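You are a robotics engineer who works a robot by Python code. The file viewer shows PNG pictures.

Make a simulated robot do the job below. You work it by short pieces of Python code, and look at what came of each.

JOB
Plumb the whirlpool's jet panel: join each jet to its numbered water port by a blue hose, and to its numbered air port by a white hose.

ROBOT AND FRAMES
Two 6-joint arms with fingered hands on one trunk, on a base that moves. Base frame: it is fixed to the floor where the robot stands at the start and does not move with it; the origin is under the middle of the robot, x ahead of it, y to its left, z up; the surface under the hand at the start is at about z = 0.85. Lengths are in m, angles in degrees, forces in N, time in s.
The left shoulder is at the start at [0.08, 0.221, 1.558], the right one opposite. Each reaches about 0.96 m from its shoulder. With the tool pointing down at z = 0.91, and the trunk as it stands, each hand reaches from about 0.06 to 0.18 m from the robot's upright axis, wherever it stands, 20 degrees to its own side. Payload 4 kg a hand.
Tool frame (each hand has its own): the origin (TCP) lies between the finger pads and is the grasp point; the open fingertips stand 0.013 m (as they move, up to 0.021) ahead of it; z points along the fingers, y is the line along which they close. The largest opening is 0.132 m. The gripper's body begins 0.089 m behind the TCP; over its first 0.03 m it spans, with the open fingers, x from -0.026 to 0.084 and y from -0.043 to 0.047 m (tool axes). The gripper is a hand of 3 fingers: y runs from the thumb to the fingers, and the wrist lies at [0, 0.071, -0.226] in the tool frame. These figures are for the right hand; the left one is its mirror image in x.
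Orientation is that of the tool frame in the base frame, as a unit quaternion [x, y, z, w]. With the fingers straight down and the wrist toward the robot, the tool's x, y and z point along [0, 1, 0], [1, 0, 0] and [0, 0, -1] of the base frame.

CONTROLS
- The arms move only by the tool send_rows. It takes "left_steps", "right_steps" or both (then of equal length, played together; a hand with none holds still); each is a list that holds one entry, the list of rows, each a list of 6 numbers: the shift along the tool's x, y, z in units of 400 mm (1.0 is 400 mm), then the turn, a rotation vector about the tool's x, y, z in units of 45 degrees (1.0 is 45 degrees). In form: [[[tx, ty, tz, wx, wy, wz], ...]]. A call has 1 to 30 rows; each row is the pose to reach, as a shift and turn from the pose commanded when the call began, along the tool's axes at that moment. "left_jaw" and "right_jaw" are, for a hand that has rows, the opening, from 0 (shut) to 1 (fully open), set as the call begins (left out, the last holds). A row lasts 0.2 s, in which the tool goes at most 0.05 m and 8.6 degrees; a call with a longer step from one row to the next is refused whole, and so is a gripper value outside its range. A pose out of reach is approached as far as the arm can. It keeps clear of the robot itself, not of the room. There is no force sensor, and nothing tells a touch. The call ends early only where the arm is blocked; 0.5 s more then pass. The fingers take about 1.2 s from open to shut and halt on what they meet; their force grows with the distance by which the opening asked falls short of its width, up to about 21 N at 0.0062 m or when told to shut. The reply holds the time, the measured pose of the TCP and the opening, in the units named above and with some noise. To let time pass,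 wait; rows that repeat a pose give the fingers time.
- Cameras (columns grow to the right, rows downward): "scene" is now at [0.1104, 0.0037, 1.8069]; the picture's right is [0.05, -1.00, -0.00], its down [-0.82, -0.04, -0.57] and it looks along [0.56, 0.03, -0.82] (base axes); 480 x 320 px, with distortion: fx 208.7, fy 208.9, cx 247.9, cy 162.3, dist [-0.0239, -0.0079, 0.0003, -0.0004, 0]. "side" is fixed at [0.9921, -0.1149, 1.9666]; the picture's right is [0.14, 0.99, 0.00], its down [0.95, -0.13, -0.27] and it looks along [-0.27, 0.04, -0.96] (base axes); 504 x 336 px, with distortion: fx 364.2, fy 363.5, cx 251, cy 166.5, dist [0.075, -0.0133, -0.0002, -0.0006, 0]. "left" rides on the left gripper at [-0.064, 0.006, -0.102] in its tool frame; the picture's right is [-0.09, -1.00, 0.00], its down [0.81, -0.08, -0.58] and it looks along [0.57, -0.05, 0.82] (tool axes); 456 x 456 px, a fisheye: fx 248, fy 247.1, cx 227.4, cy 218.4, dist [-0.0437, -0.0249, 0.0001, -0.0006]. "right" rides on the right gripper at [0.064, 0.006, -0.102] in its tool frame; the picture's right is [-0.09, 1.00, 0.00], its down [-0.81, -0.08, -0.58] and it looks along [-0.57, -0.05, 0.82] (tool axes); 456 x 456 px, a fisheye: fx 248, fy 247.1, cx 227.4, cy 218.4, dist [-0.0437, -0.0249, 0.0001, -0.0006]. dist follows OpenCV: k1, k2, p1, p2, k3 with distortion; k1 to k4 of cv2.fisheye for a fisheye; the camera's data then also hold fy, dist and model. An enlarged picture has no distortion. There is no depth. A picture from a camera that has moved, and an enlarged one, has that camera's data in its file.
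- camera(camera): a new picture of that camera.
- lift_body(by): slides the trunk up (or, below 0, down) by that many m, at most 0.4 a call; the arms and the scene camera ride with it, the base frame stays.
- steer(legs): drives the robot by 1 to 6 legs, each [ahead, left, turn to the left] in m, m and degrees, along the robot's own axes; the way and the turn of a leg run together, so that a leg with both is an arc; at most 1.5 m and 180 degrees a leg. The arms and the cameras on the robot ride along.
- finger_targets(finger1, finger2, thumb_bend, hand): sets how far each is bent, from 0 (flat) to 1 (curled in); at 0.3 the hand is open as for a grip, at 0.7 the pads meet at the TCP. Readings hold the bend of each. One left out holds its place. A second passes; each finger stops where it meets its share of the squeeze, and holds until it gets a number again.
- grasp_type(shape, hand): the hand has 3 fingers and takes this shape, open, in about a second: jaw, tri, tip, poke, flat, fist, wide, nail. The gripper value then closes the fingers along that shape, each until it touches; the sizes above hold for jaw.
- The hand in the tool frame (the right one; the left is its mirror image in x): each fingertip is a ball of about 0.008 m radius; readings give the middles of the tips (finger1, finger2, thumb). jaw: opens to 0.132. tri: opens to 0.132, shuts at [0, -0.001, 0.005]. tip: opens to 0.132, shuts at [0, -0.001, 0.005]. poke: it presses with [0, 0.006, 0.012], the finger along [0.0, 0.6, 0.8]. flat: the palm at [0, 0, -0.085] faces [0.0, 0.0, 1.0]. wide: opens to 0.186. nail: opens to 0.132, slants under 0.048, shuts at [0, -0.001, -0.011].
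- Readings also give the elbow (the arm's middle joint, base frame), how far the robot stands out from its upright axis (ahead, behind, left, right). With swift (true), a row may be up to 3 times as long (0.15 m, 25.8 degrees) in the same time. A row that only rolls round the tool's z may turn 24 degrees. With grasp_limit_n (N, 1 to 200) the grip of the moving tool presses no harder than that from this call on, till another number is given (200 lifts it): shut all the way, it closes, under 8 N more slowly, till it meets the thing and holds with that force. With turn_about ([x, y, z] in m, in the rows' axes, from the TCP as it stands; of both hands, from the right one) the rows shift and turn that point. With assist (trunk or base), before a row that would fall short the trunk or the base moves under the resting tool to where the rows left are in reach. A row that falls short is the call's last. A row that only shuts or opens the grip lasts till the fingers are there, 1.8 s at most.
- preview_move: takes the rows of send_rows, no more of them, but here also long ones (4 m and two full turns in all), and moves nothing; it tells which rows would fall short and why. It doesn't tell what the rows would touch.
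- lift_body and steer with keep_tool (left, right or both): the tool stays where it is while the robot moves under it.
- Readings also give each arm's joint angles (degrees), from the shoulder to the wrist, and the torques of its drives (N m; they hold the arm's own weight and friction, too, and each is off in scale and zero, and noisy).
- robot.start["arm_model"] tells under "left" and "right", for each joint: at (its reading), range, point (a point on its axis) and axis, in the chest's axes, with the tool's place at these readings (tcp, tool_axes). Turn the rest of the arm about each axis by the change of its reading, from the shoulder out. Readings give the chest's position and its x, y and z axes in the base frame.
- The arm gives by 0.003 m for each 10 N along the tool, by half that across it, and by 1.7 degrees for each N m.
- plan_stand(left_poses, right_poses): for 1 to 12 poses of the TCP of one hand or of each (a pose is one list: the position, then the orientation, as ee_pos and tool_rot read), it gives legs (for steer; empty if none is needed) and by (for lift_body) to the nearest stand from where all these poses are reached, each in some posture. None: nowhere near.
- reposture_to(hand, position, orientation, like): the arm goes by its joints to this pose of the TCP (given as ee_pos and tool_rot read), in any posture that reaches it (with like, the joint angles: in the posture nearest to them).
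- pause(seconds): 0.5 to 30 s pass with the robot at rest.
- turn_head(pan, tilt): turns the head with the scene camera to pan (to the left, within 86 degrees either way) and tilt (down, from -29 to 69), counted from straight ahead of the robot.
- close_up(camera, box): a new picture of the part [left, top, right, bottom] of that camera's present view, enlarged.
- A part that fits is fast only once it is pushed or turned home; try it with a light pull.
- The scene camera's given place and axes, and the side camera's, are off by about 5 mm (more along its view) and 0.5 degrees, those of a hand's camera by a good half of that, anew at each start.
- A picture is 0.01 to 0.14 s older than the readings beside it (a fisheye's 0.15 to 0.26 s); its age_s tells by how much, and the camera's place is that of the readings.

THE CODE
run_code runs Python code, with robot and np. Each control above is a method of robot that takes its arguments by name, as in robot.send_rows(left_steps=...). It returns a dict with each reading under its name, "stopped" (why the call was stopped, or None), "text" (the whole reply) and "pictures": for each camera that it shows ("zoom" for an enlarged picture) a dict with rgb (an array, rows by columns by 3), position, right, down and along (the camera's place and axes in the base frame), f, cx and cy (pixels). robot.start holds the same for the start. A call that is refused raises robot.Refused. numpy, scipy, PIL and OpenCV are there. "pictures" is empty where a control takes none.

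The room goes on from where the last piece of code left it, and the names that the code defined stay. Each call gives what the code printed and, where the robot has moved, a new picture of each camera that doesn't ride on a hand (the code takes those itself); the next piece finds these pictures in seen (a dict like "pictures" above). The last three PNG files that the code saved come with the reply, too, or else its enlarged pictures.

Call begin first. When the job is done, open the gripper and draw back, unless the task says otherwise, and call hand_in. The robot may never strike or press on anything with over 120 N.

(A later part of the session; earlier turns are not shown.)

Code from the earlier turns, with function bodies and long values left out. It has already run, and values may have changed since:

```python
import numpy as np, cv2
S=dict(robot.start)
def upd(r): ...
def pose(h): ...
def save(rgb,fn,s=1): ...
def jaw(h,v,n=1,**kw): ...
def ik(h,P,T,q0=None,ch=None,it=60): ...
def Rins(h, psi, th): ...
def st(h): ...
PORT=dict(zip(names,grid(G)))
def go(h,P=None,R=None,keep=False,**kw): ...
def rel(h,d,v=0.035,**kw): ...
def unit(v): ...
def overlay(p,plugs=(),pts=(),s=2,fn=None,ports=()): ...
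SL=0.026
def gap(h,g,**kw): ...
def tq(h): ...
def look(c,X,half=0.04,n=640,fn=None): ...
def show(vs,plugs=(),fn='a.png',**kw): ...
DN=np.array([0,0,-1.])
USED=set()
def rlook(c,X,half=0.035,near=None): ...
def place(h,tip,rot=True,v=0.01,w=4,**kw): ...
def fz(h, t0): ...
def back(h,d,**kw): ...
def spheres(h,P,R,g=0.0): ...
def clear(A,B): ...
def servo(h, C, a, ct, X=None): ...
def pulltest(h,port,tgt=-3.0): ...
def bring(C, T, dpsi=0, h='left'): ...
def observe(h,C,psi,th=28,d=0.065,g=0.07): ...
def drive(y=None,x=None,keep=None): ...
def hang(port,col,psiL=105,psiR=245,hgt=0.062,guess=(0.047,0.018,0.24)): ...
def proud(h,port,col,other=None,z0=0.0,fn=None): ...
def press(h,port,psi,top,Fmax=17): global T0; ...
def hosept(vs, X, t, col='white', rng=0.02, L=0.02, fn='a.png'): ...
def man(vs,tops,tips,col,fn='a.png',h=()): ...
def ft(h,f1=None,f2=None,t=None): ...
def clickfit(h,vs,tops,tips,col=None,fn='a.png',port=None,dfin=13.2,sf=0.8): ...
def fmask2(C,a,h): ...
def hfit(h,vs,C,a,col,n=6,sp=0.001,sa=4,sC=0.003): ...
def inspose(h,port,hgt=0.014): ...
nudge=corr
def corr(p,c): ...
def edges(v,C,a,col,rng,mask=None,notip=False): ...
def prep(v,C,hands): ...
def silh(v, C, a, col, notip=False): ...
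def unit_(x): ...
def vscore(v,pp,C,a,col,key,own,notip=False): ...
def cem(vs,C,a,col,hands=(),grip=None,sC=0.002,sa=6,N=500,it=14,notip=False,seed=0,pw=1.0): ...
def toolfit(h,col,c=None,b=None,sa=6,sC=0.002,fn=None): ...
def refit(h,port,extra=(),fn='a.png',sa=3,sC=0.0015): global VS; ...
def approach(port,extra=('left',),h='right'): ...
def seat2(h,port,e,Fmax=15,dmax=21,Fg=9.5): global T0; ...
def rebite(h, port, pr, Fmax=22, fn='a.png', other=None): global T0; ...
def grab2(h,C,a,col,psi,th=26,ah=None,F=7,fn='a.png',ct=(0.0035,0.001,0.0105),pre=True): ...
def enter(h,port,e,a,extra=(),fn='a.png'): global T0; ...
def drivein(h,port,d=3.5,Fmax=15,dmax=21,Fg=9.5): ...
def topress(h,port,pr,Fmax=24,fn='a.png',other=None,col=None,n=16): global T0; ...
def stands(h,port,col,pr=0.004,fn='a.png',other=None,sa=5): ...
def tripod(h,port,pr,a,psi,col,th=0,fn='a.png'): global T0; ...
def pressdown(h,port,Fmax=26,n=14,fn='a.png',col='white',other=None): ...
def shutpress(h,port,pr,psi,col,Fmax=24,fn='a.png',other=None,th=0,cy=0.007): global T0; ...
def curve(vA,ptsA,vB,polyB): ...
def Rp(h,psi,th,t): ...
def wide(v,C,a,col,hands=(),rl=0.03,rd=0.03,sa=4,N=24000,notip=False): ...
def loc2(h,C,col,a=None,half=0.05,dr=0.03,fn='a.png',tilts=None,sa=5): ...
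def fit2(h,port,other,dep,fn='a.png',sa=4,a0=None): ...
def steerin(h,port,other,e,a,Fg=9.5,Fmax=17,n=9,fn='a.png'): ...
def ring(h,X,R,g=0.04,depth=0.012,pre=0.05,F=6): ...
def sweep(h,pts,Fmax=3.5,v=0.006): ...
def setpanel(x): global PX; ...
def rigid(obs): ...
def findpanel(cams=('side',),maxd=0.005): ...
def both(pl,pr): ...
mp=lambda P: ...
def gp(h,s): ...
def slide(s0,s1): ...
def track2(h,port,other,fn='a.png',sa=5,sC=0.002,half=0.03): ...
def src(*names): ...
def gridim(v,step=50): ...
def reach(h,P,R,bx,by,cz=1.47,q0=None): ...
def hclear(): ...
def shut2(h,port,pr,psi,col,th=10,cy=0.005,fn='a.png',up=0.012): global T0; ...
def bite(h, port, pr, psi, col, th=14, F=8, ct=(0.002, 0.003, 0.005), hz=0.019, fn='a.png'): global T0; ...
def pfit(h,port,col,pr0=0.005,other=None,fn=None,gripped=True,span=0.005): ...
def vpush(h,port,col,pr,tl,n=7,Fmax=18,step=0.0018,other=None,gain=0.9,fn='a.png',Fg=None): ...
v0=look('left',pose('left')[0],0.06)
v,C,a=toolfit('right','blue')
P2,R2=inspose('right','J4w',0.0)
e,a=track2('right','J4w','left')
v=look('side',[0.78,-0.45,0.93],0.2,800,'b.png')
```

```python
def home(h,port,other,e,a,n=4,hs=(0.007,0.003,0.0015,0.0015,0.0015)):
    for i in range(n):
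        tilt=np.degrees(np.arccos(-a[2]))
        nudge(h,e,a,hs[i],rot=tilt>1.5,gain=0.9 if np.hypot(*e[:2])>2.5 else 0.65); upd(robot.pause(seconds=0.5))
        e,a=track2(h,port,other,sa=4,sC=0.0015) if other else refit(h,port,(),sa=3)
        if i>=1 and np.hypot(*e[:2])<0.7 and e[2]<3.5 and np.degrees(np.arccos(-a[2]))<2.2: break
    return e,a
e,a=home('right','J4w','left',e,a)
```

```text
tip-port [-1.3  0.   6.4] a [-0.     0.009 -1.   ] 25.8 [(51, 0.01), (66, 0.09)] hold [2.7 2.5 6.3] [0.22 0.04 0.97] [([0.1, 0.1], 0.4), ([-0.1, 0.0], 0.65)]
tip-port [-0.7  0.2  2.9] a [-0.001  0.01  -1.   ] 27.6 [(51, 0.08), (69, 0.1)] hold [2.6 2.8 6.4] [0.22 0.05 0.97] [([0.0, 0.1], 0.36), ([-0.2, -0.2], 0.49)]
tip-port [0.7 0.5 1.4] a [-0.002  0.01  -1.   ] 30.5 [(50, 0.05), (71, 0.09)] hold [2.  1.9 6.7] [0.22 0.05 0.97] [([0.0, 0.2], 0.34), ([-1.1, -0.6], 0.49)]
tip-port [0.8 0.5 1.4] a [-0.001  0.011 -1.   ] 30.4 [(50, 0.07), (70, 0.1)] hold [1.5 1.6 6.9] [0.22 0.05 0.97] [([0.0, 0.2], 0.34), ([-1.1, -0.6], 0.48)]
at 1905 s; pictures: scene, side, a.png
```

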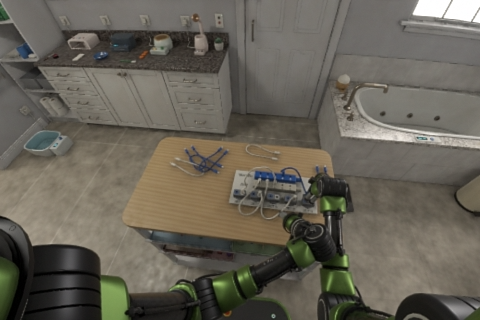

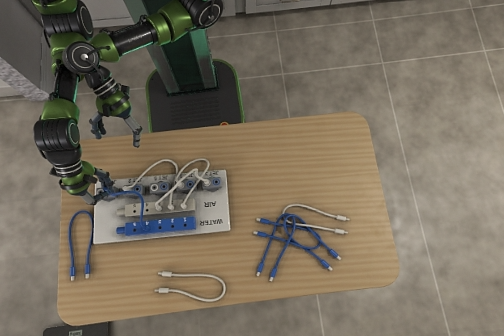

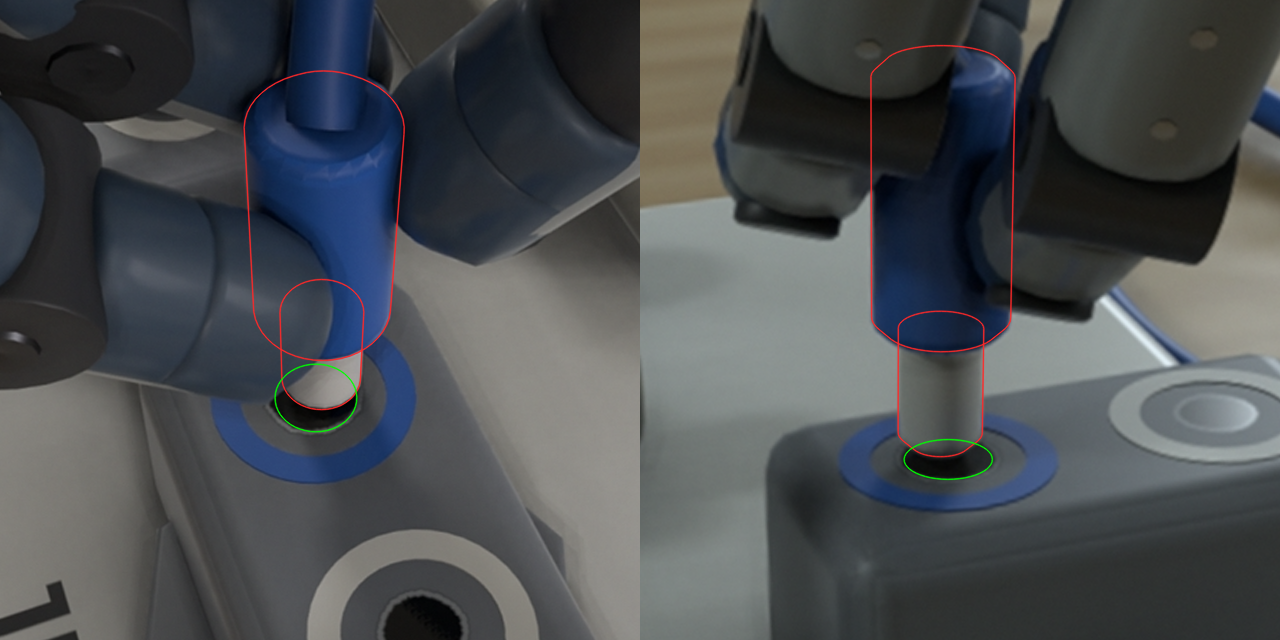

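```python
T0=tq('right'); rel('right',[-e[0]*0.0006,-e[1]*0.0006,-(e[2]+5)/1000],v=0.0015); print('F',fz('right',T0))
pr,tl,sc,im,_,_=pfit('right','J4w','blue',0.008,'left',fn='b.png'); print(pr,tl,sc)
if pr<0.0105: pr,tl=vpush('right','J4w','blue',pr,tl,n=7,Fmax=17,step=0.0028,other='left',gain=0.8,Fg=9.5)
```

```text
F [-1.  -0.4  2. ]
0.010439003376022693 [0.6558 0.5114] 15.804713412624828
pr 8.0 lean [-1.6 -0.7] sc 16 F [-1.7 -0.9  5. ] err [1.6 0.6 2.2] [[12.0, 11.0, 5.0], [-12.0, 1.0, 4.0], [0.0, -10.0, 3.0]]
pr 6.1 lean [-1.7 -0.9] sc 17 F [-1.7 -1.6  6.7] err [ 0.7 -0.2  4.2] [[12.0, 11.0, 5.0], [-12.0, 1.0, 4.0], [0.0, -10.0, 3.0]]
pr 5.3 lean [-1.7 -1.2] sc 15 F [-2.4 -1.3  9.2] err [1.3 0.5 4.5] [[12.0, 11.0, 5.0], [-12.0, 1.0, 4.0], [0.0, -10.0, 3.0]]
pr 4.6 lean [-1.7 -1.4] sc 14 F [-3.7 -1.8 10.7] err [-0.  -0.7  5.9] [[12.0, 11.0, 4.0], [-12.0, -1.0, 3.0], [0.0, -10.0, 3.0]]
pr 4.5 lean [-2.2 -0.6] sc 10 F [-3.8 -2.2 10.1] err [ 0.1 -1.3  4.6] [[12.0, 11.0, 4.0], [-12.0, -1.0, 4.0], [0.0, -9.0, 2.0]]
pr 4.2 lean [-0.3 -0. ] sc 14 F [-3.7 -2.2 10.9] err [-1.  -1.6  7.8] [[12.0, 11.0, 4.0], [-12.0, -1.0, 4.0], [0.0, -9.0, 2.0]]
pr 4.3 lean [-0.4 -0.5] sc 13 F [-4.3 -2.6 13. ] err [ 0.3 -1.6  8.4] [[12.0, 11.0, 4.0], [-12.0, -1.0, 4.0], [0.0, -9.0, 2.0]]
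at 1912 s; pictures: scene, side, b.png, a.png
```

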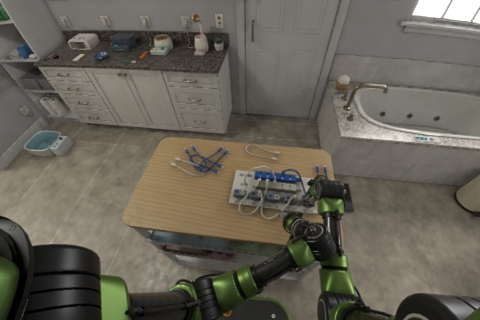

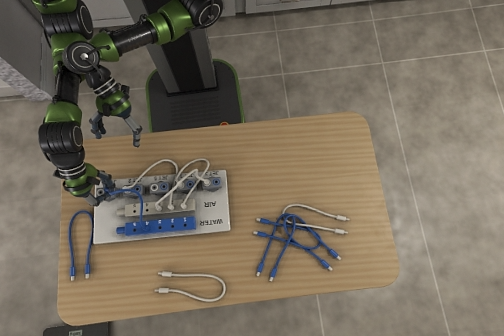

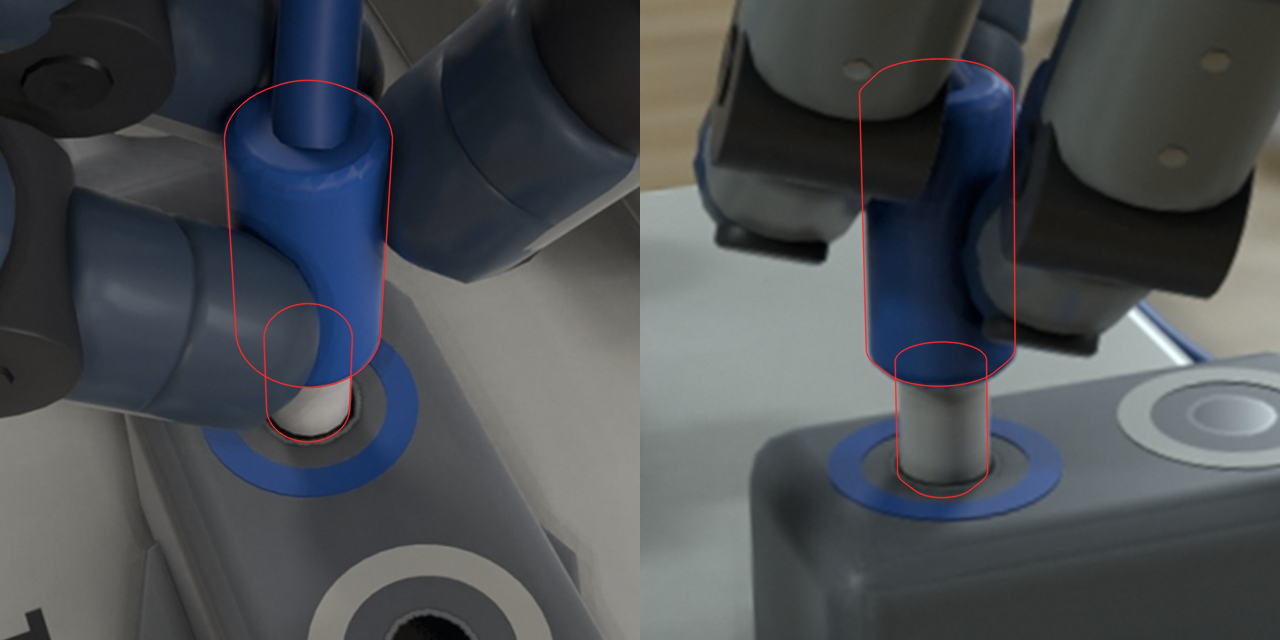

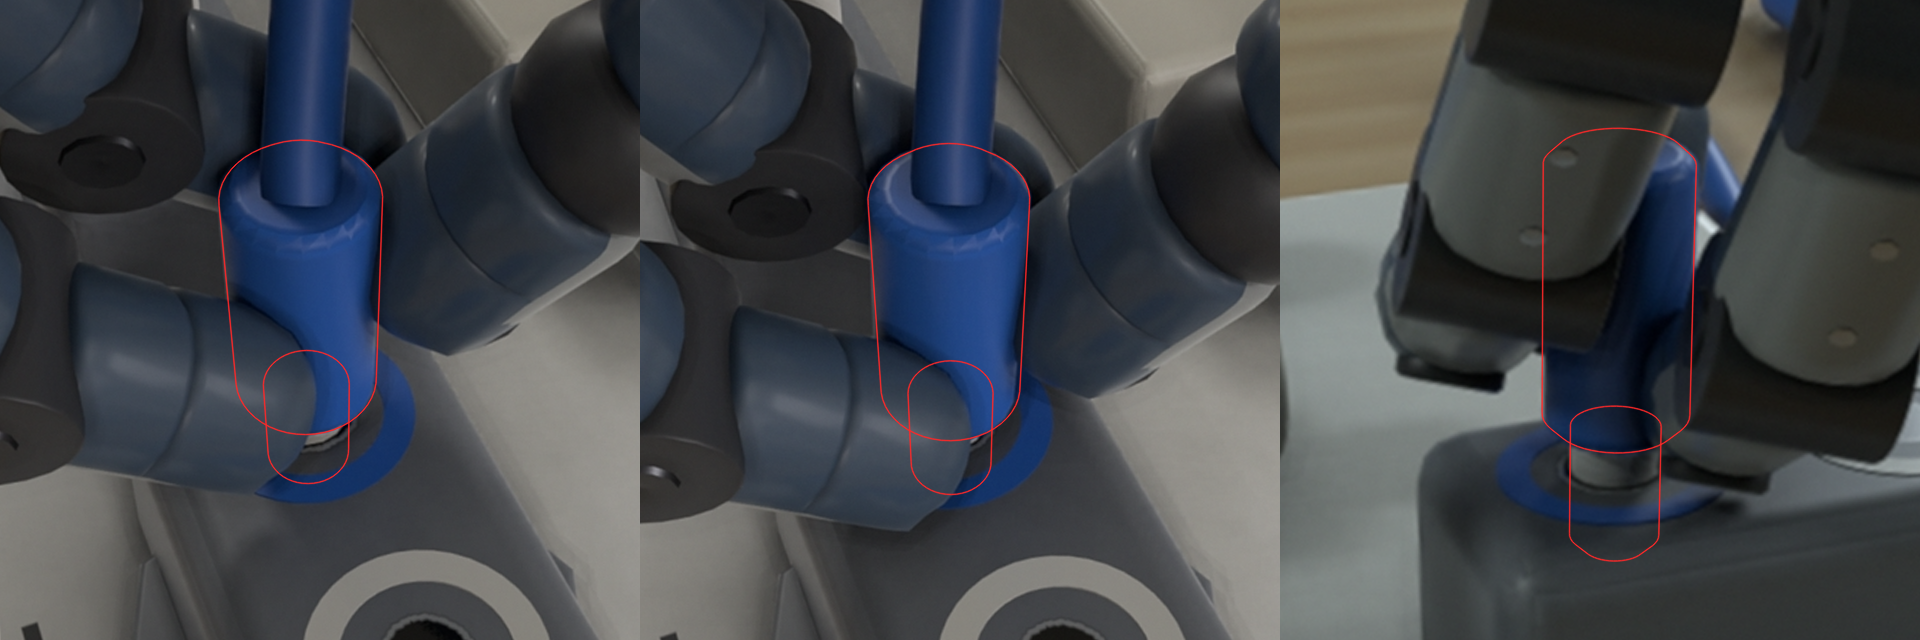

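```python
def bite(h,port,pr,psi,col,th=14,F=9,ct=(0.002,0.003,0.005),hz=0.020,fn='a.png',R=None):
    global T0
    s=1 if h=='right' else -1; o='left' if h=='right' else 'right'
    R=Rins(h,psi,th) if R is None else R; ct=np.array(ct)*[s,1,1]; X=PORT[port]+[0,0,pr+hz]
    cl=min(clear(spheres(h,X-R@ct-[0,0,z],R,0.03),spheres(o,*pose(o),S[o+'_finger_gap'])) for z in (0,0.012)); assert cl>0.004,cl
    gap(h,0.028,grasp_limit_n=10); go(h,X-R@ct,R,v=0.006,w=4)
    for i in range(3):
        upd(robot.pause(seconds=0.5)); d,m=servo(h,X,DN,ct); print('servo',(d*1000).round(1),m)
        if np.linalg.norm(d)<0.0013 or i==2: break
        rel(h,d*0.6,v=0.004)
    T0=tq(h); v0=rlook(h,PORT[port]+[0,0,0.016],0.03)
    jaw(h,0,n=7,grasp_limit_n=F); print((np.array(S[h+'_fingertips'])*1000).round(1).tolist(),fz(h,T0))
    if fn: show([v0,rlook(h,PORT[port]+[0,0,0.016],0.03)],[(PORT[port]+[0,0,SL/2+pr],DN,col)],fn)
def unload(h,g=0.028):
    for i in range(5):
        F=fz(h,T0)[2]
        if F<2.5: break
        rel(h,[0,0,min(0.005,max(0.0015,F*0.00035))],v=0.002)
    gap(h,g,grasp_limit_n=200); upd(robot.pause(seconds=0.6)); print('unloaded',F,(np.array(S[h+'_fingertips'])*1000).round(0).tolist())
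USED.add('J4w'); unload('right'); rel('right',[0,0,0.004],v=0.003)
pr,tl,sc,im,_,_=pfit('right','J4w','blue',0.005,'left',fn='b.png',gripped=False); print(pr,tl,sc)
if sc>10 and pr<0.008:
    bite('right','J4w',pr,252,'blue',fn=None)
    pr,tl,sc,im,_,_=pfit('right','J4w','blue',pr,'left'); print(pr,tl,sc)
    pr,tl=vpush('right','J4w','blue',pr,tl,n=7,Fmax=19,step=0.0028,other='left',gain=0.8,Fg=10.5)
```

```text
unloaded 1.0 [[12.0, 23.0, 6.0], [-12.0, 22.0, 5.0], [0.0, -24.0, 4.0]]
0.003578810271711705 [-0.5413 -0.913 ] 12.318734739585672
servo [1.4 1.5 1.4] 6
servo [ 2.2 -1.5  0.6] 6
servo [-0.1 -2.1  0.4] 6
[[11.9, 13.1, 4.5], [-12.6, 1.5, 3.1], [-0.3, -9.4, 3.2]] [-0.4 -0.1 -1.3]
0.0036811064169080844 [-3.05    0.1723] 18.10281766555402
pr 3.6 lean [-2.9 -0.4] sc 16 F [-2.5  0.3  2.6] err [-3.2  1.   0.1] [[12.0, 13.0, 6.0], [-12.0, 0.0, 3.0], [-0.0, -9.0, 3.0]]
pr 3.6 lean [-2.2 -1.2] sc 17 F [-3.5 -0.4  7.1] err [-3.4  1.   2.9] [[12.0, 13.0, 4.0], [-12.0, 0.0, 3.0], [-0.0, -7.0, 2.0]]
pr 3.5 lean [-0.8 -1.4] sc 15 F [-3.9 -0.8  9.4] err [-2.1  1.1  4.3] [[12.0, 14.0, 5.0], [-12.0, 0.0, 3.0], [-0.0, -8.0, 2.0]]
pr 1.3 lean [2.2 0.2] sc 13 F [-5.2 -1.5 10.4] err [-1.2  0.   3.9] [[12.0, 14.0, 5.0], [-12.0, 0.0, 3.0], [-0.0, -8.0, 2.0]]
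pr 0.5 lean [ 0.9 -0.9] sc 14 F [-5.3 -1.5 11.7] err [-1.3  0.6  4.1] [[12.0, 14.0, 5.0], [-12.0, 0.0, 3.0], [-0.0, -8.0, 2.0]]
at 1928 s; pictures: scene, side, b.png, a.png
```

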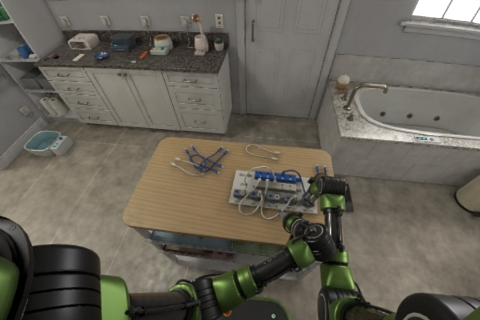

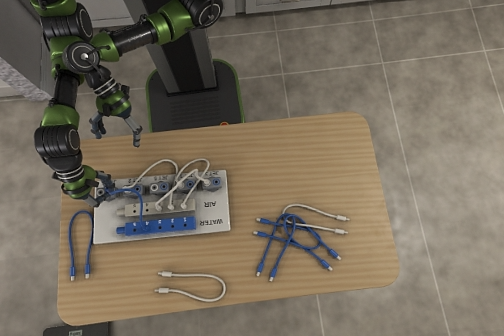

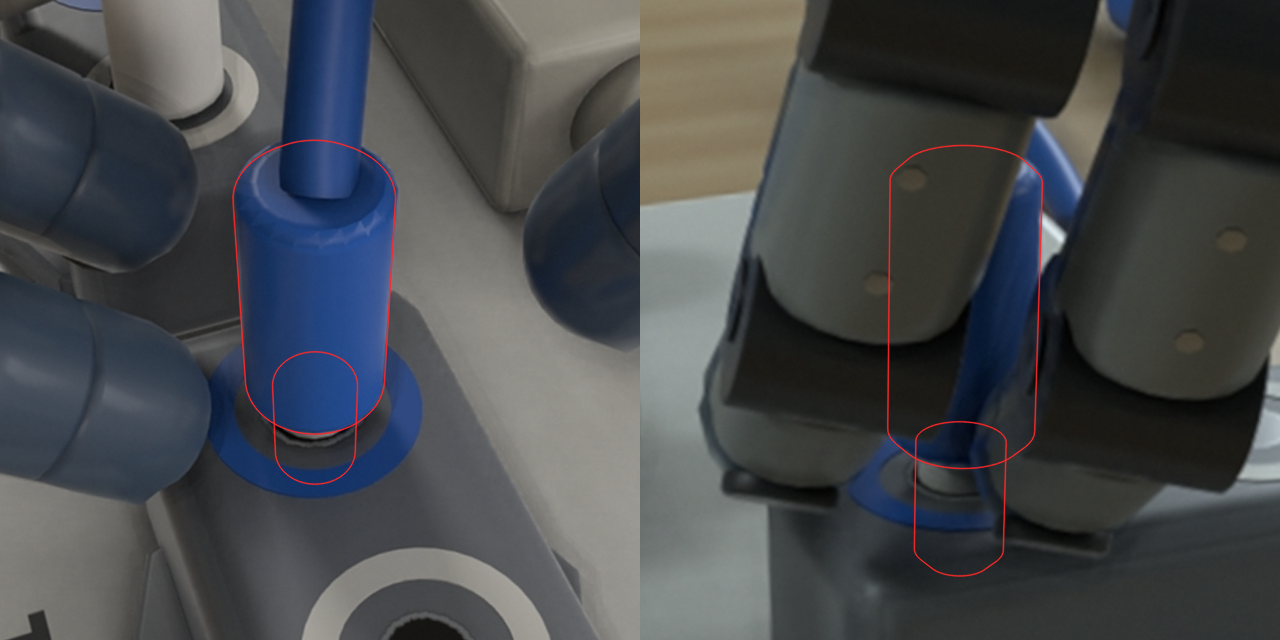

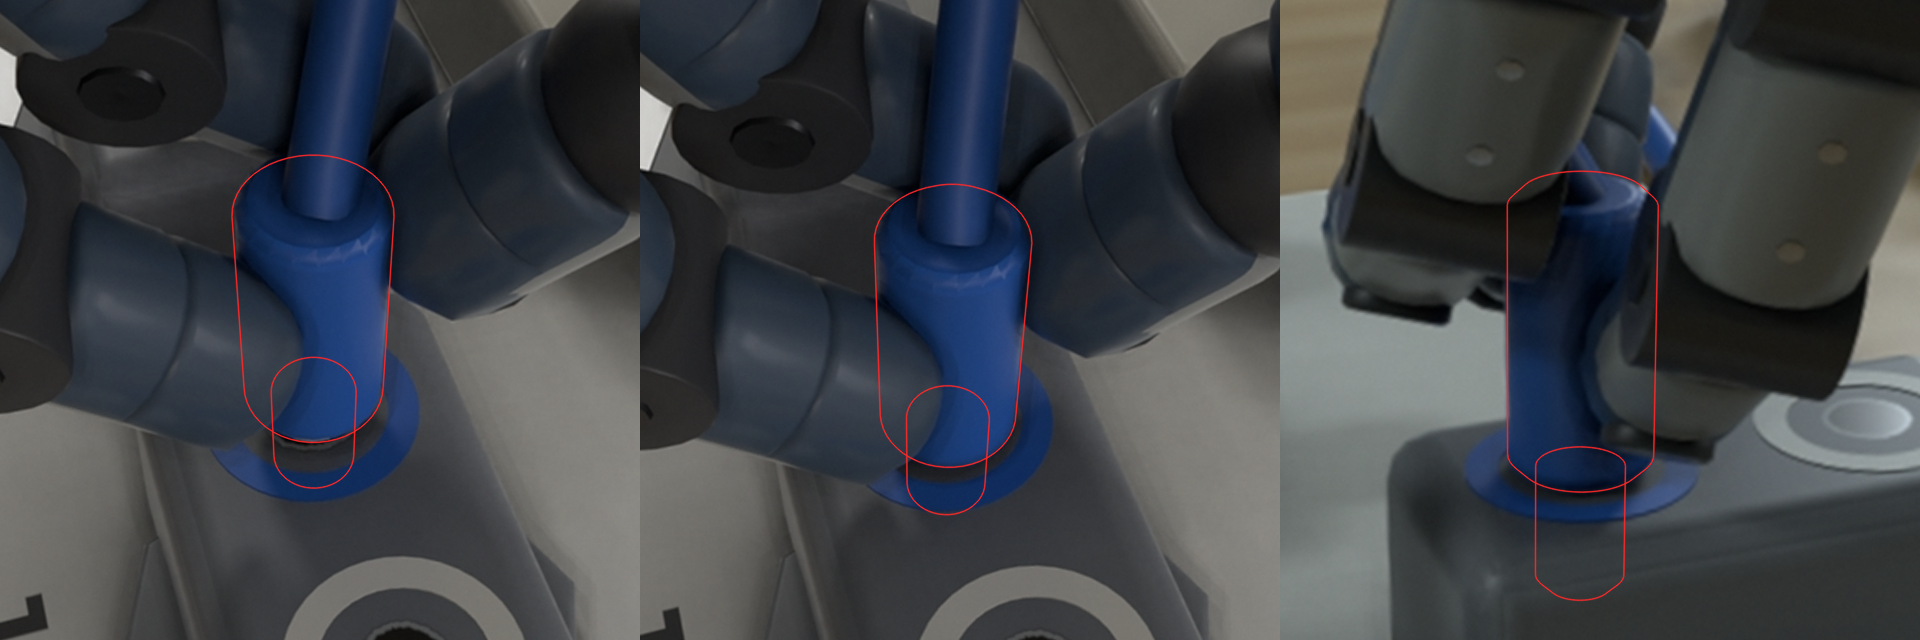

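```python
def letgo(h,port,col,other=None,extra=0.002,fn='b.png',b1=(0.02,0,-0.012),b2=(0.03,0,-0.02)):
    if extra: rel(h,[0,0,-extra],v=0.002); print('F',fz(h,T0))
    pulltest(h,port); rel(h,[0,0,-0.002],v=0.002); gap(h,0.03,grasp_limit_n=200); upd(robot.pause(seconds=0.6)); USED.add(port)
    print((np.array(S[h+'_fingertips'])*1000).round(0).tolist())
    back(h,b1,v=0.008)
    if b2: back(h,b2,v=0.012)
    pr,tl,sc,im,_,_=pfit(h,port,col,0.002,other,fn=fn,gripped=False); print(port,'proud %.1f'%(pr*1000),tl.round(1),round(sc))
letgo('right','J4w','blue','left')
Xa=[0.78,-0.45,0.99]; vA=look('left',Xa,0.12,700); vB=look('side',Xa,0.12,700); save(np.hstack([gridim(vA),gridim(vB)]),'a.png')
```

```text
F [-5.2 -2.5 12.3]
pull [np.float64(2.6), np.float64(0.6), np.float64(0.2), np.float64(-2.5), np.float64(-2.1), np.float64(-6.1)]
[[13.0, 22.0, 5.0], [-12.0, 22.0, 5.0], [0.0, -24.0, 4.0]]
J4w proud 0.6 [0.5 1.9] 37
at 1937 s; pictures: scene, side, b.png, a.png
```

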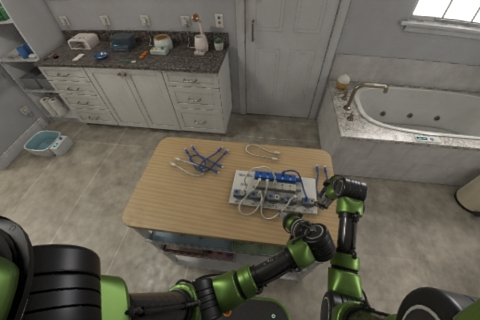

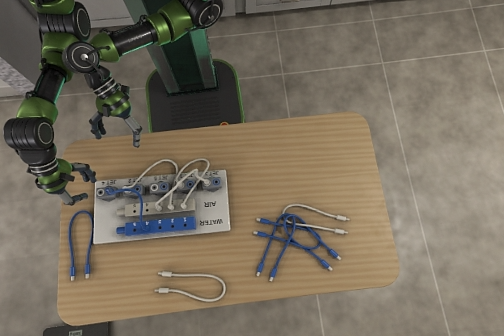

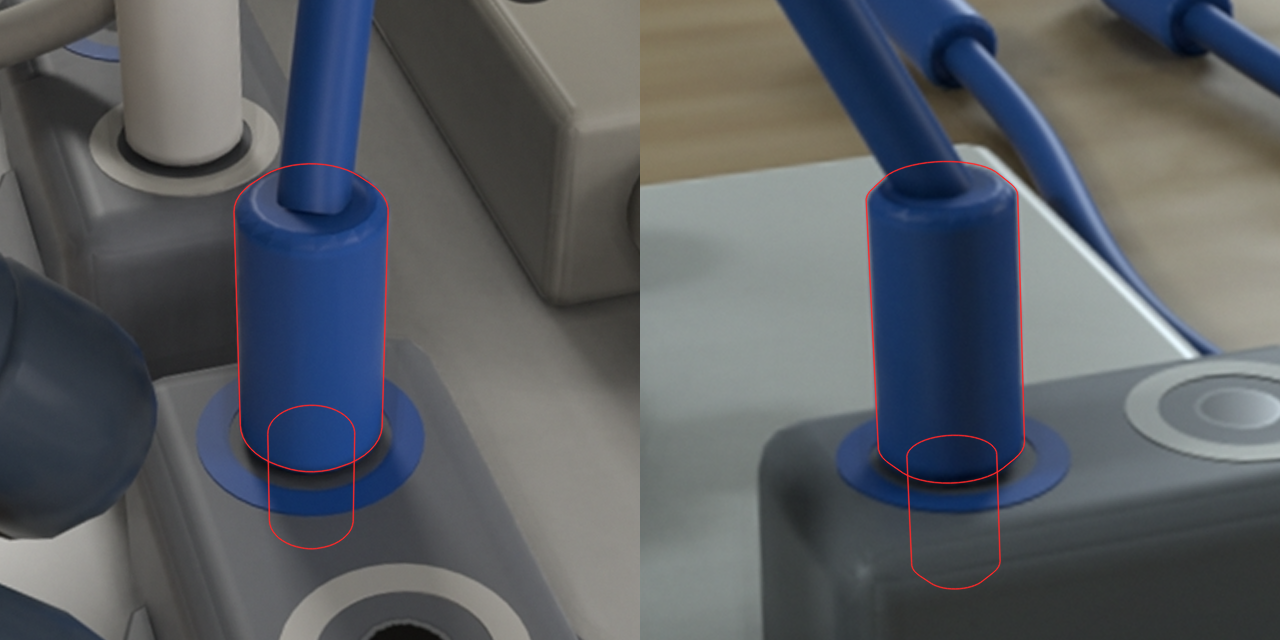

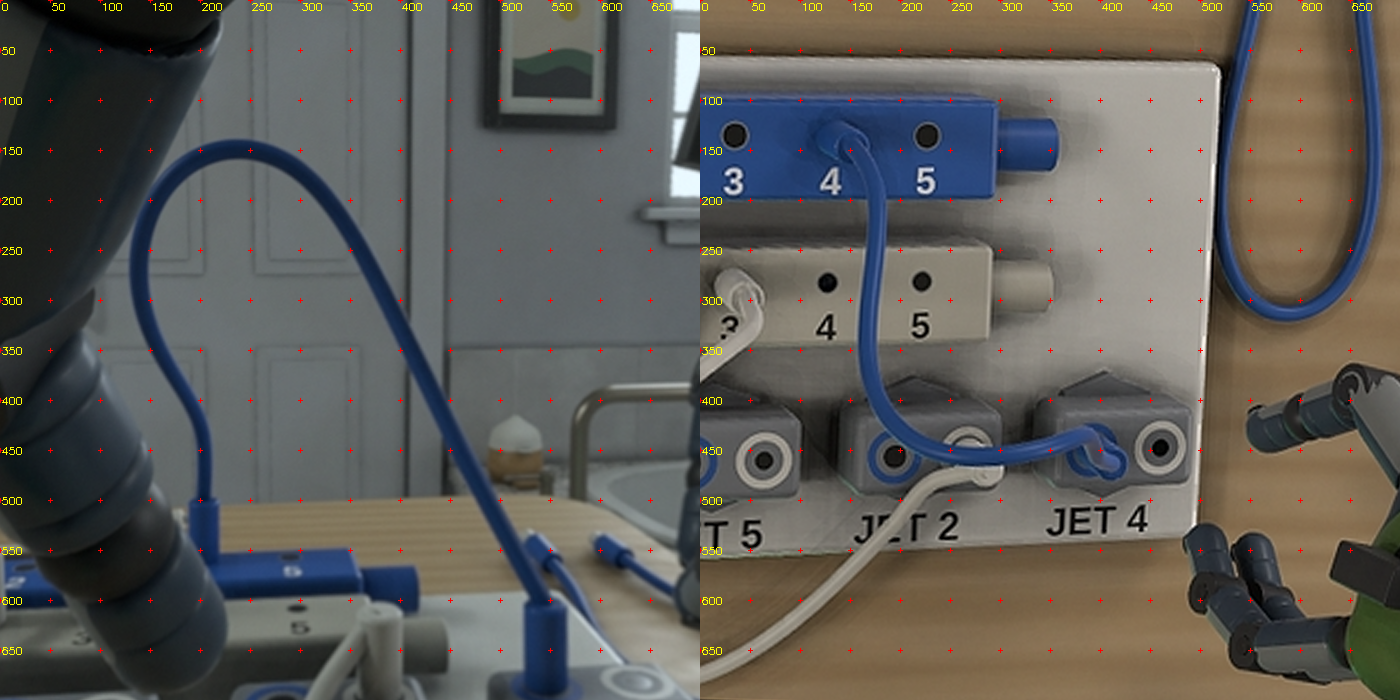

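```python
H=curve(vA,[(205,450),(180,385),(142,310),(140,245),(165,185),(235,150),(300,178),(350,240),(400,335),(450,440),(500,535)],vB,[(150,145),(172,170),(178,210),(170,280),(166,350),(178,405),(210,440),(270,457),(330,450),(385,435),(412,460)])
```

```text
(205, 450) [ 0.8385 -0.4002  0.9436] 0.0
(180, 385) [ 0.8112 -0.3917  0.9745] 0.0
(142, 310) [ 0.7871 -0.3807  1.0039] 0.6
(140, 245) [ 0.8231 -0.3777  1.0259] 0.0
(165, 185) [ 0.7632 -0.3901  1.0435] 0.1
(235, 150) [ 0.7612 -0.4114  1.0542] 0.0
(300, 178) [ 0.7607 -0.4312  1.046 ] 0.1
(350, 240) [ 0.7575 -0.4464  1.0268] 0.1
(400, 335) [ 0.75   -0.4611  0.9976] 0.2
(450, 440) [ 0.74   -0.4745  0.9661] 0.1
(500, 535) [ 0.7298 -0.4876  0.9389] 0.2
cum [0.    0.042 0.082 0.124 0.188 0.212 0.233 0.258 0.291 0.327 0.359]
at 1937 s; pictures: none, as the robot has not moved
```

```python
def arcpath(foot,n,r,phis,R,dn=0.05,dz=0.018):
    n=np.array([n[0],n[1],0.]); return [(np.array(foot)+r*(n*np.sin(np.radians(p))+np.array([0,0,1])*np.cos(np.radians(p)))-dn*n-[0,0,dz],R) for p in phis]
go('left',[0.58,-0.36,1.0],None,v=0.025)
go('right',pose('right')[0]+[-0.01,-0.01,0.17],None,v=0.025); gap('right',0.0,grasp_limit_n=5)
R=Rins('right',219,0); n=unit([0.625,-0.78,0]); pts=arcpath([0.788,-0.444,0.921],n,0.137,[-24,-5,15,35,52,66,78],R)
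print(pts[0][0],ik('right',pts[0][0]+[0,0,0.08],R)[0].round(),clear(spheres('right',*pts[0],0.0),spheres('left',*pose('left'),0.09)))
go('right',pts[0][0]+[0,0,0.08],R,v=0.025); go('right',pts[0][0],R,v=0.012)
print(sweep('right',pts[1:],Fmax=5,v=0.01)); st('right')
v=look('side',[0.78,-0.45,0.93],0.2,800,'b.png'); save(look('left',[0.8,-0.48,0.95],0.14,700)['rgb'],'a.png')
```

```text
[ 0.7219 -0.3615  1.0282] [ -24.   26.    0.  102.  -42. -111. -126.] 0.08234469344811506
!! short right 0.0748 13.4 ['time: 1944.3', 'right hand out of reach, approached as far as the arm can: row 6 (row 6: the arm would meet the other arm; short by 0.007 m and 1.0 degrees)', "right joints allow a turn about the tool's z of: [0.0, -40.0]"]
Traceback (most recent call last):
  File "code279", line 7, in <module>
    go('right',pts[0][0]+[0,0,0.08],R,v=0.025); go('right',pts[0][0],R,v=0.012)
    ~~^^^^^^^^^^^^^^^^^^^^^^^^^^^^^^^^^^^^^^^^
  File "code17", line 5, in go
    return _go(h,P,R,**kw)
  File "code10", line 8, in go
    if not play(h,ps,jaw,**kw): raise Short('short')
                                ^^^^^^^^^^^^^^^^^^^^
Short: short
at 1944 s; pictures: scene, side
```

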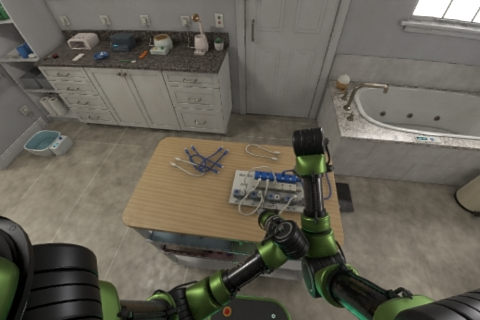

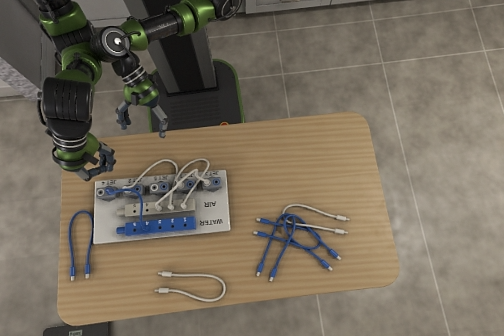

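```python
go('left',[0.58,-0.20,1.02],Rins('left',130,32),v=0.025)
go('right',pts[0][0]+[0,0,0.07],R,v=0.025); go('right',pts[0][0],R,v=0.012)
print(sweep('right',pts[1:],Fmax=5,v=0.01)); st('right')
v=look('side',[0.78,-0.45,0.93],0.2,800,'b.png'); save(look('left',[0.8,-0.48,0.95],0.14,700)['rgb'],'a.png')
```

```text
True
right P [ 0.8422 -0.5094  0.9285] err [ 1.6705  0.1568 -2.9839] rot [0.1 0.1 0.2] q [-5.1, 29.7, 0.0, 65.2, -33.9, -73.2, -119.9] gap 0.0001
at 1965 s; pictures: scene, side, b.png, a.png
```

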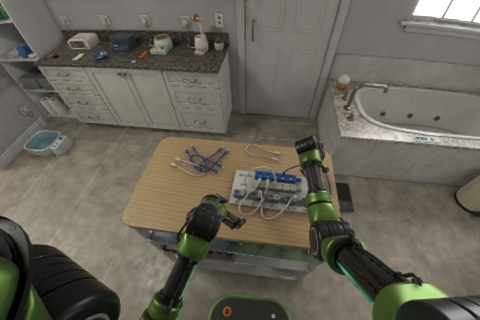

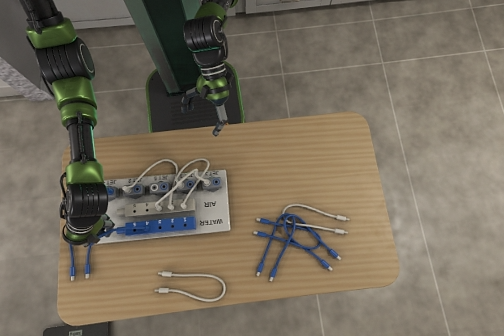

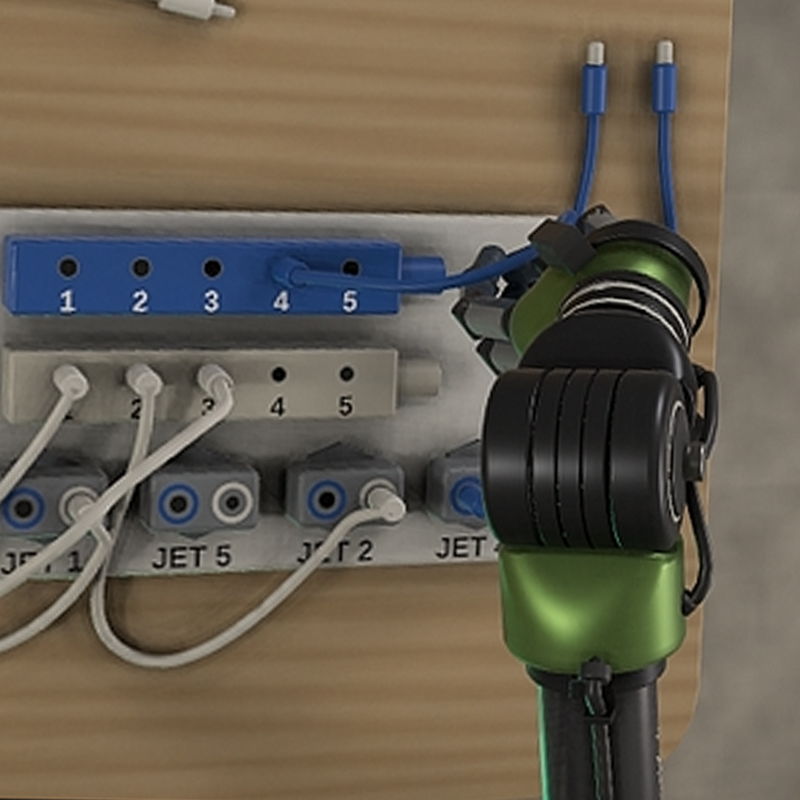

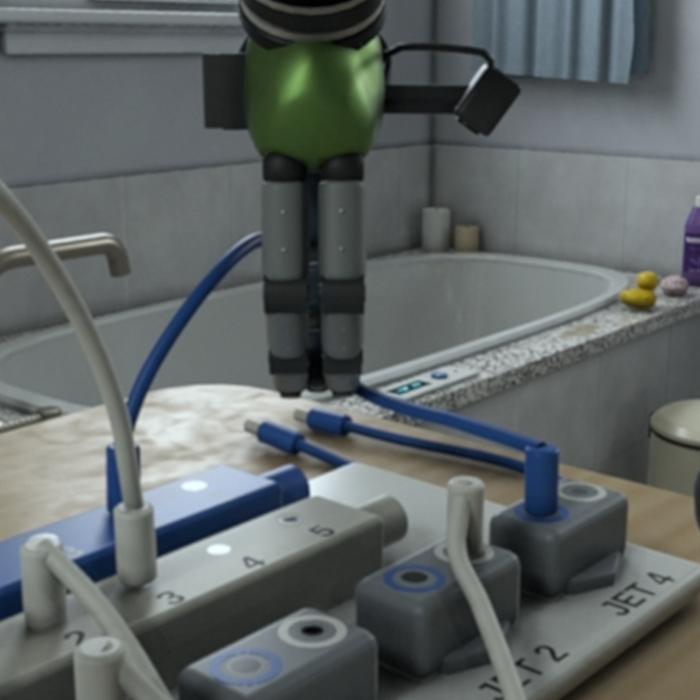

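```python
rel('right',[-0.01,0.012,0.03],v=0.006); upd(robot.pause(seconds=0.5)); i1=look('left',[0.8,-0.48,0.97],0.14,600)['rgb']
rel('right',[-0.02,0.025,0.06],v=0.01); upd(robot.pause(seconds=0.5)); i2=look('left',[0.8,-0.48,0.97],0.14,600)['rgb']
rel('right',[-0.02,0.0,0.07],v=0.012); upd(robot.pause(seconds=0.5)); i3=look('left',[0.8,-0.48,0.97],0.14,600)['rgb']
save(np.hstack([i1,i2,i3]),'a.png'); v=look('side',[0.78,-0.45,0.93],0.2,800,'b.png')
```

```text
at 1973 s; pictures: scene, side, a.png, b.png
```

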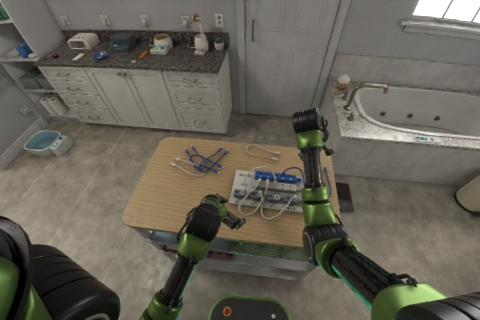

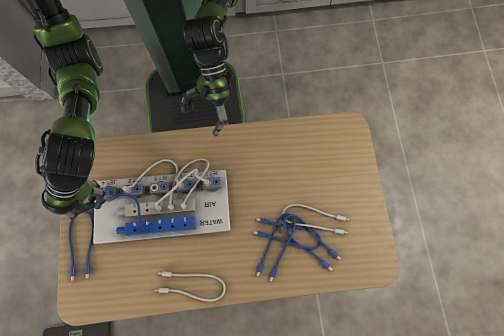

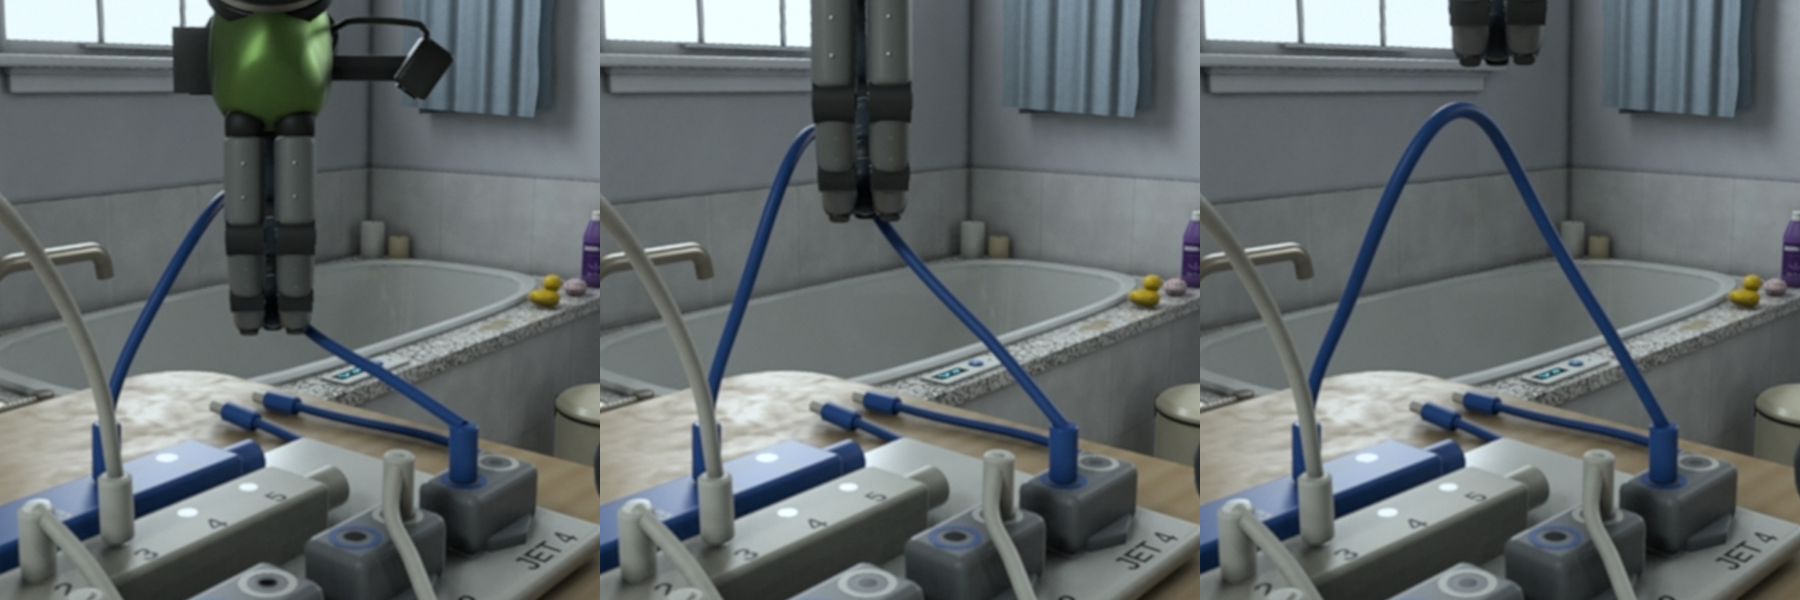

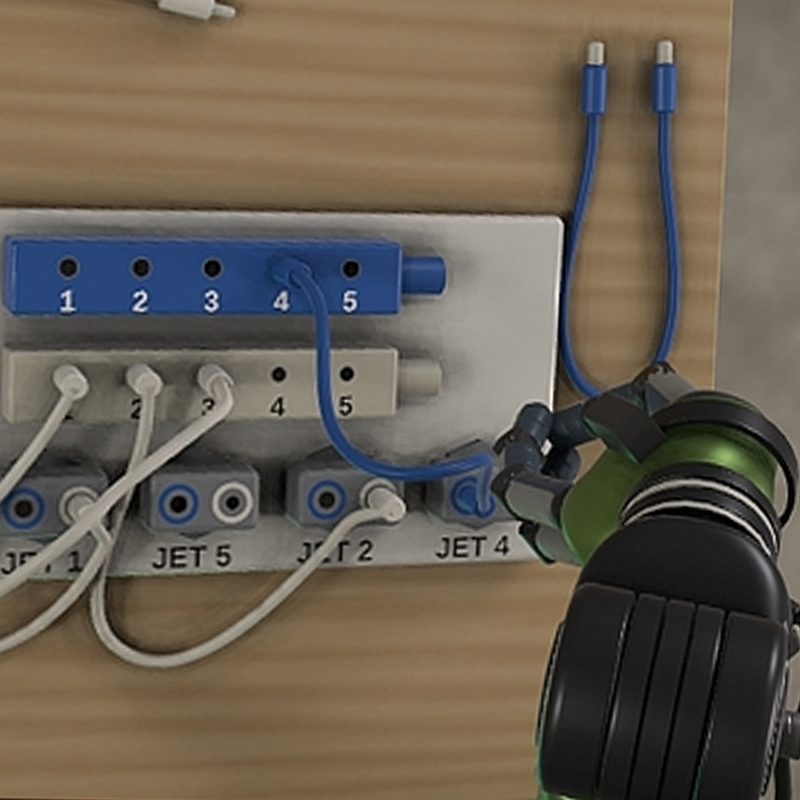

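```python
go('right',[0.76,-0.56,1.10],Rins('right',250,20),v=0.025); observe('right',np.array([0.80,-0.42,0.96]),245,th=35,d=0.17,g=0.09); upd(robot.pause(seconds=1))
Xa=[0.78,-0.43,0.99]; vA=look('right',Xa,0.12,700); vB=look('side',Xa,0.12,700); vC=look('left',Xa,0.12,700); save(np.hstack([gridim(vA),gridim(vB),gridim(vC)]),'a.png')
show([look('right',PORT[p]+[0,0,0.028],0.025,480) for p in ('W4','J4w','A3','A2')],fn='b.png')
```

```text
at 1979 s; pictures: scene, side, b.png
```

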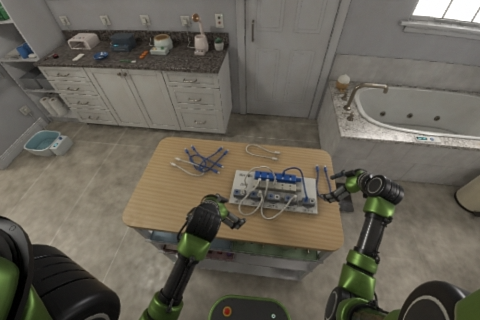

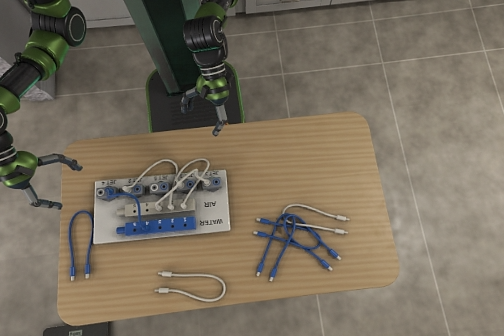

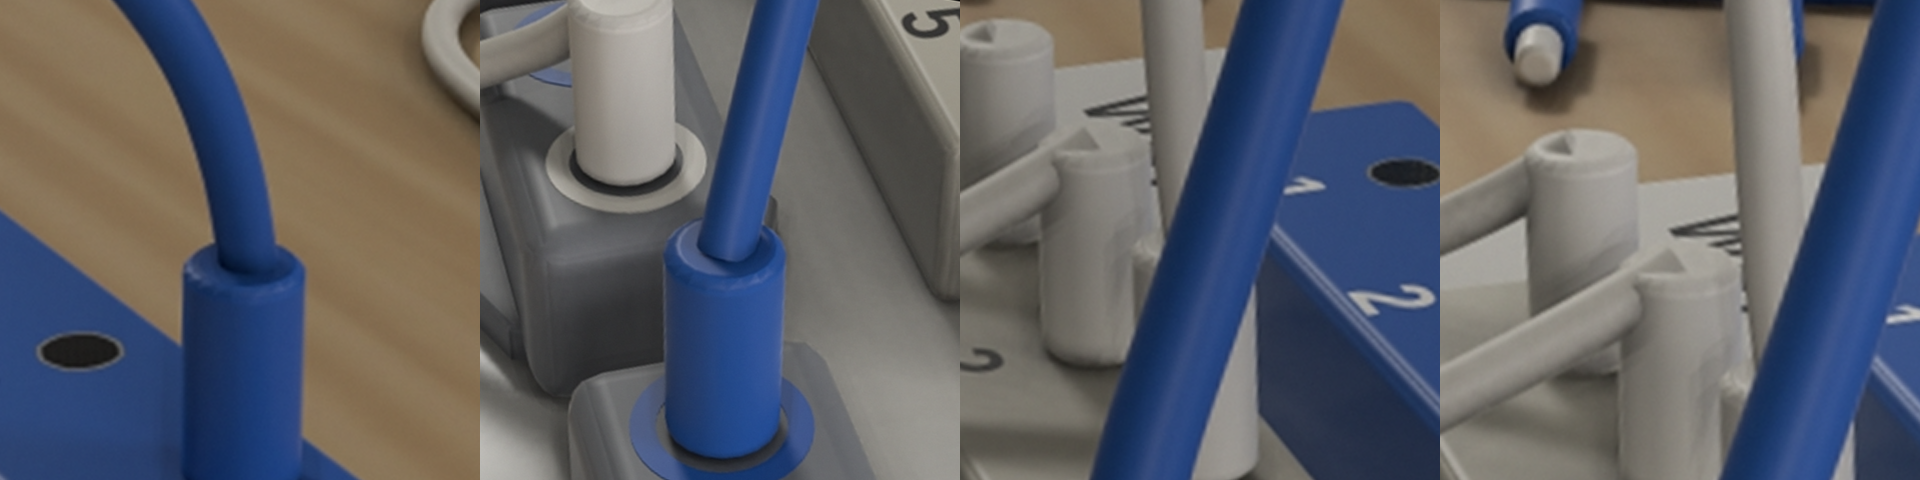

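```python
save(np.hstack([gridim(vA),gridim(vB)]),'a.png')
```

```text
at 1979 s; pictures: a.png
```

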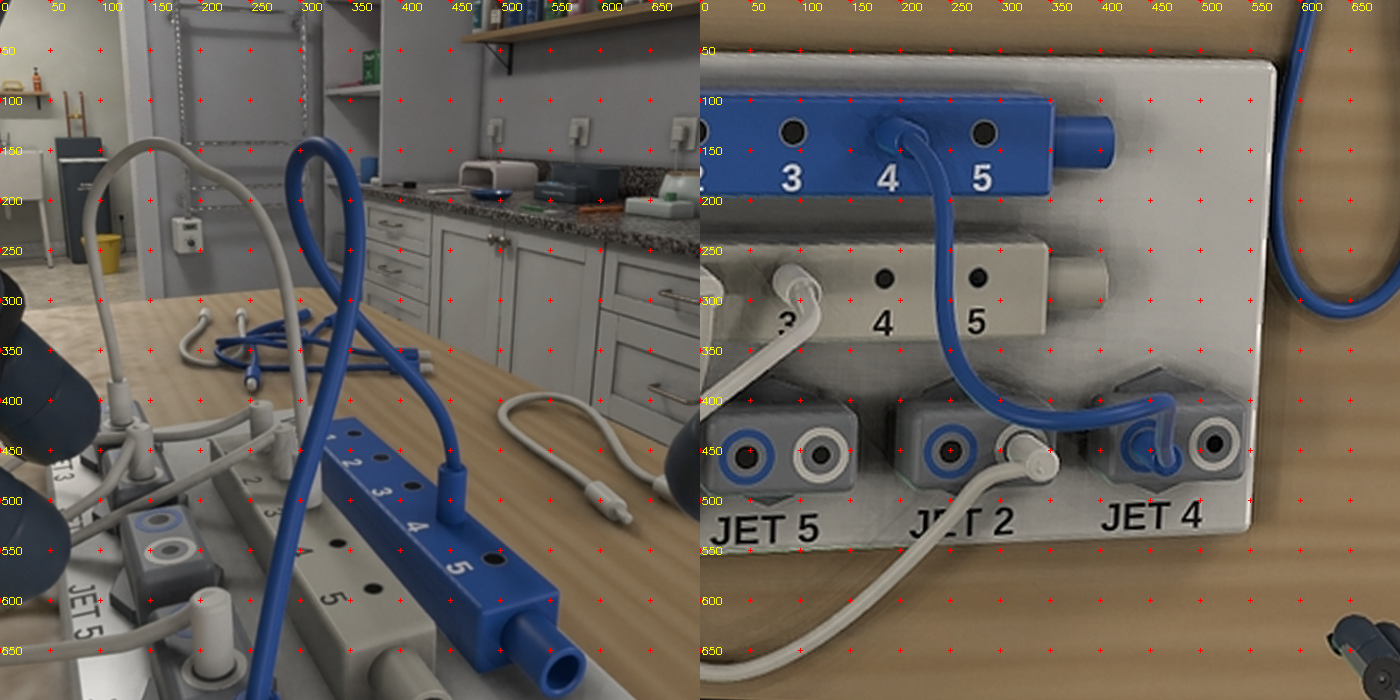

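```python
H=curve(vA,[(445,425),(420,385),(370,335),(320,285),(296,230),(295,175),(318,143),(348,185),(357,250),(340,350),(300,480),(272,610)],vB,[(210,140),(235,170),(245,210),(244,280),(246,340),(265,385),(300,410),(360,420),(420,412),(465,402),(466,450)])
```

```text
(445, 425) [ 0.8386 -0.4015  0.9417] 0.1
(420, 385) [ 0.8261 -0.401   0.9613] 0.2
(370, 335) [ 0.8062 -0.3945  0.9833] 0.1
(320, 285) [ 0.7556 -0.4615  1.0205] 0.0
(296, 230) [ 0.7769 -0.3906  1.0263] 0.0
(295, 175) [ 0.7768 -0.3908  1.0463] 0.0
(318, 143) [ 0.7918 -0.3775  1.0571] 0.0
(348, 185) [ 0.7716 -0.4464  1.0467] 0.1
(357, 250) [ 0.8049 -0.3853  1.0162] 0.2
(340, 350) [ 0.7607 -0.4638  1.0012] 0.0
(300, 480) [ 0.7683 -0.4111  0.9351] 0.0
(272, 610) [ 0.738  -0.462   0.9196] 0.0
cum [0.    0.023 0.054 0.145 0.22  0.24  0.263 0.335 0.411 0.503 0.587 0.649]
at 1979 s; pictures: none, as the robot has not moved
```

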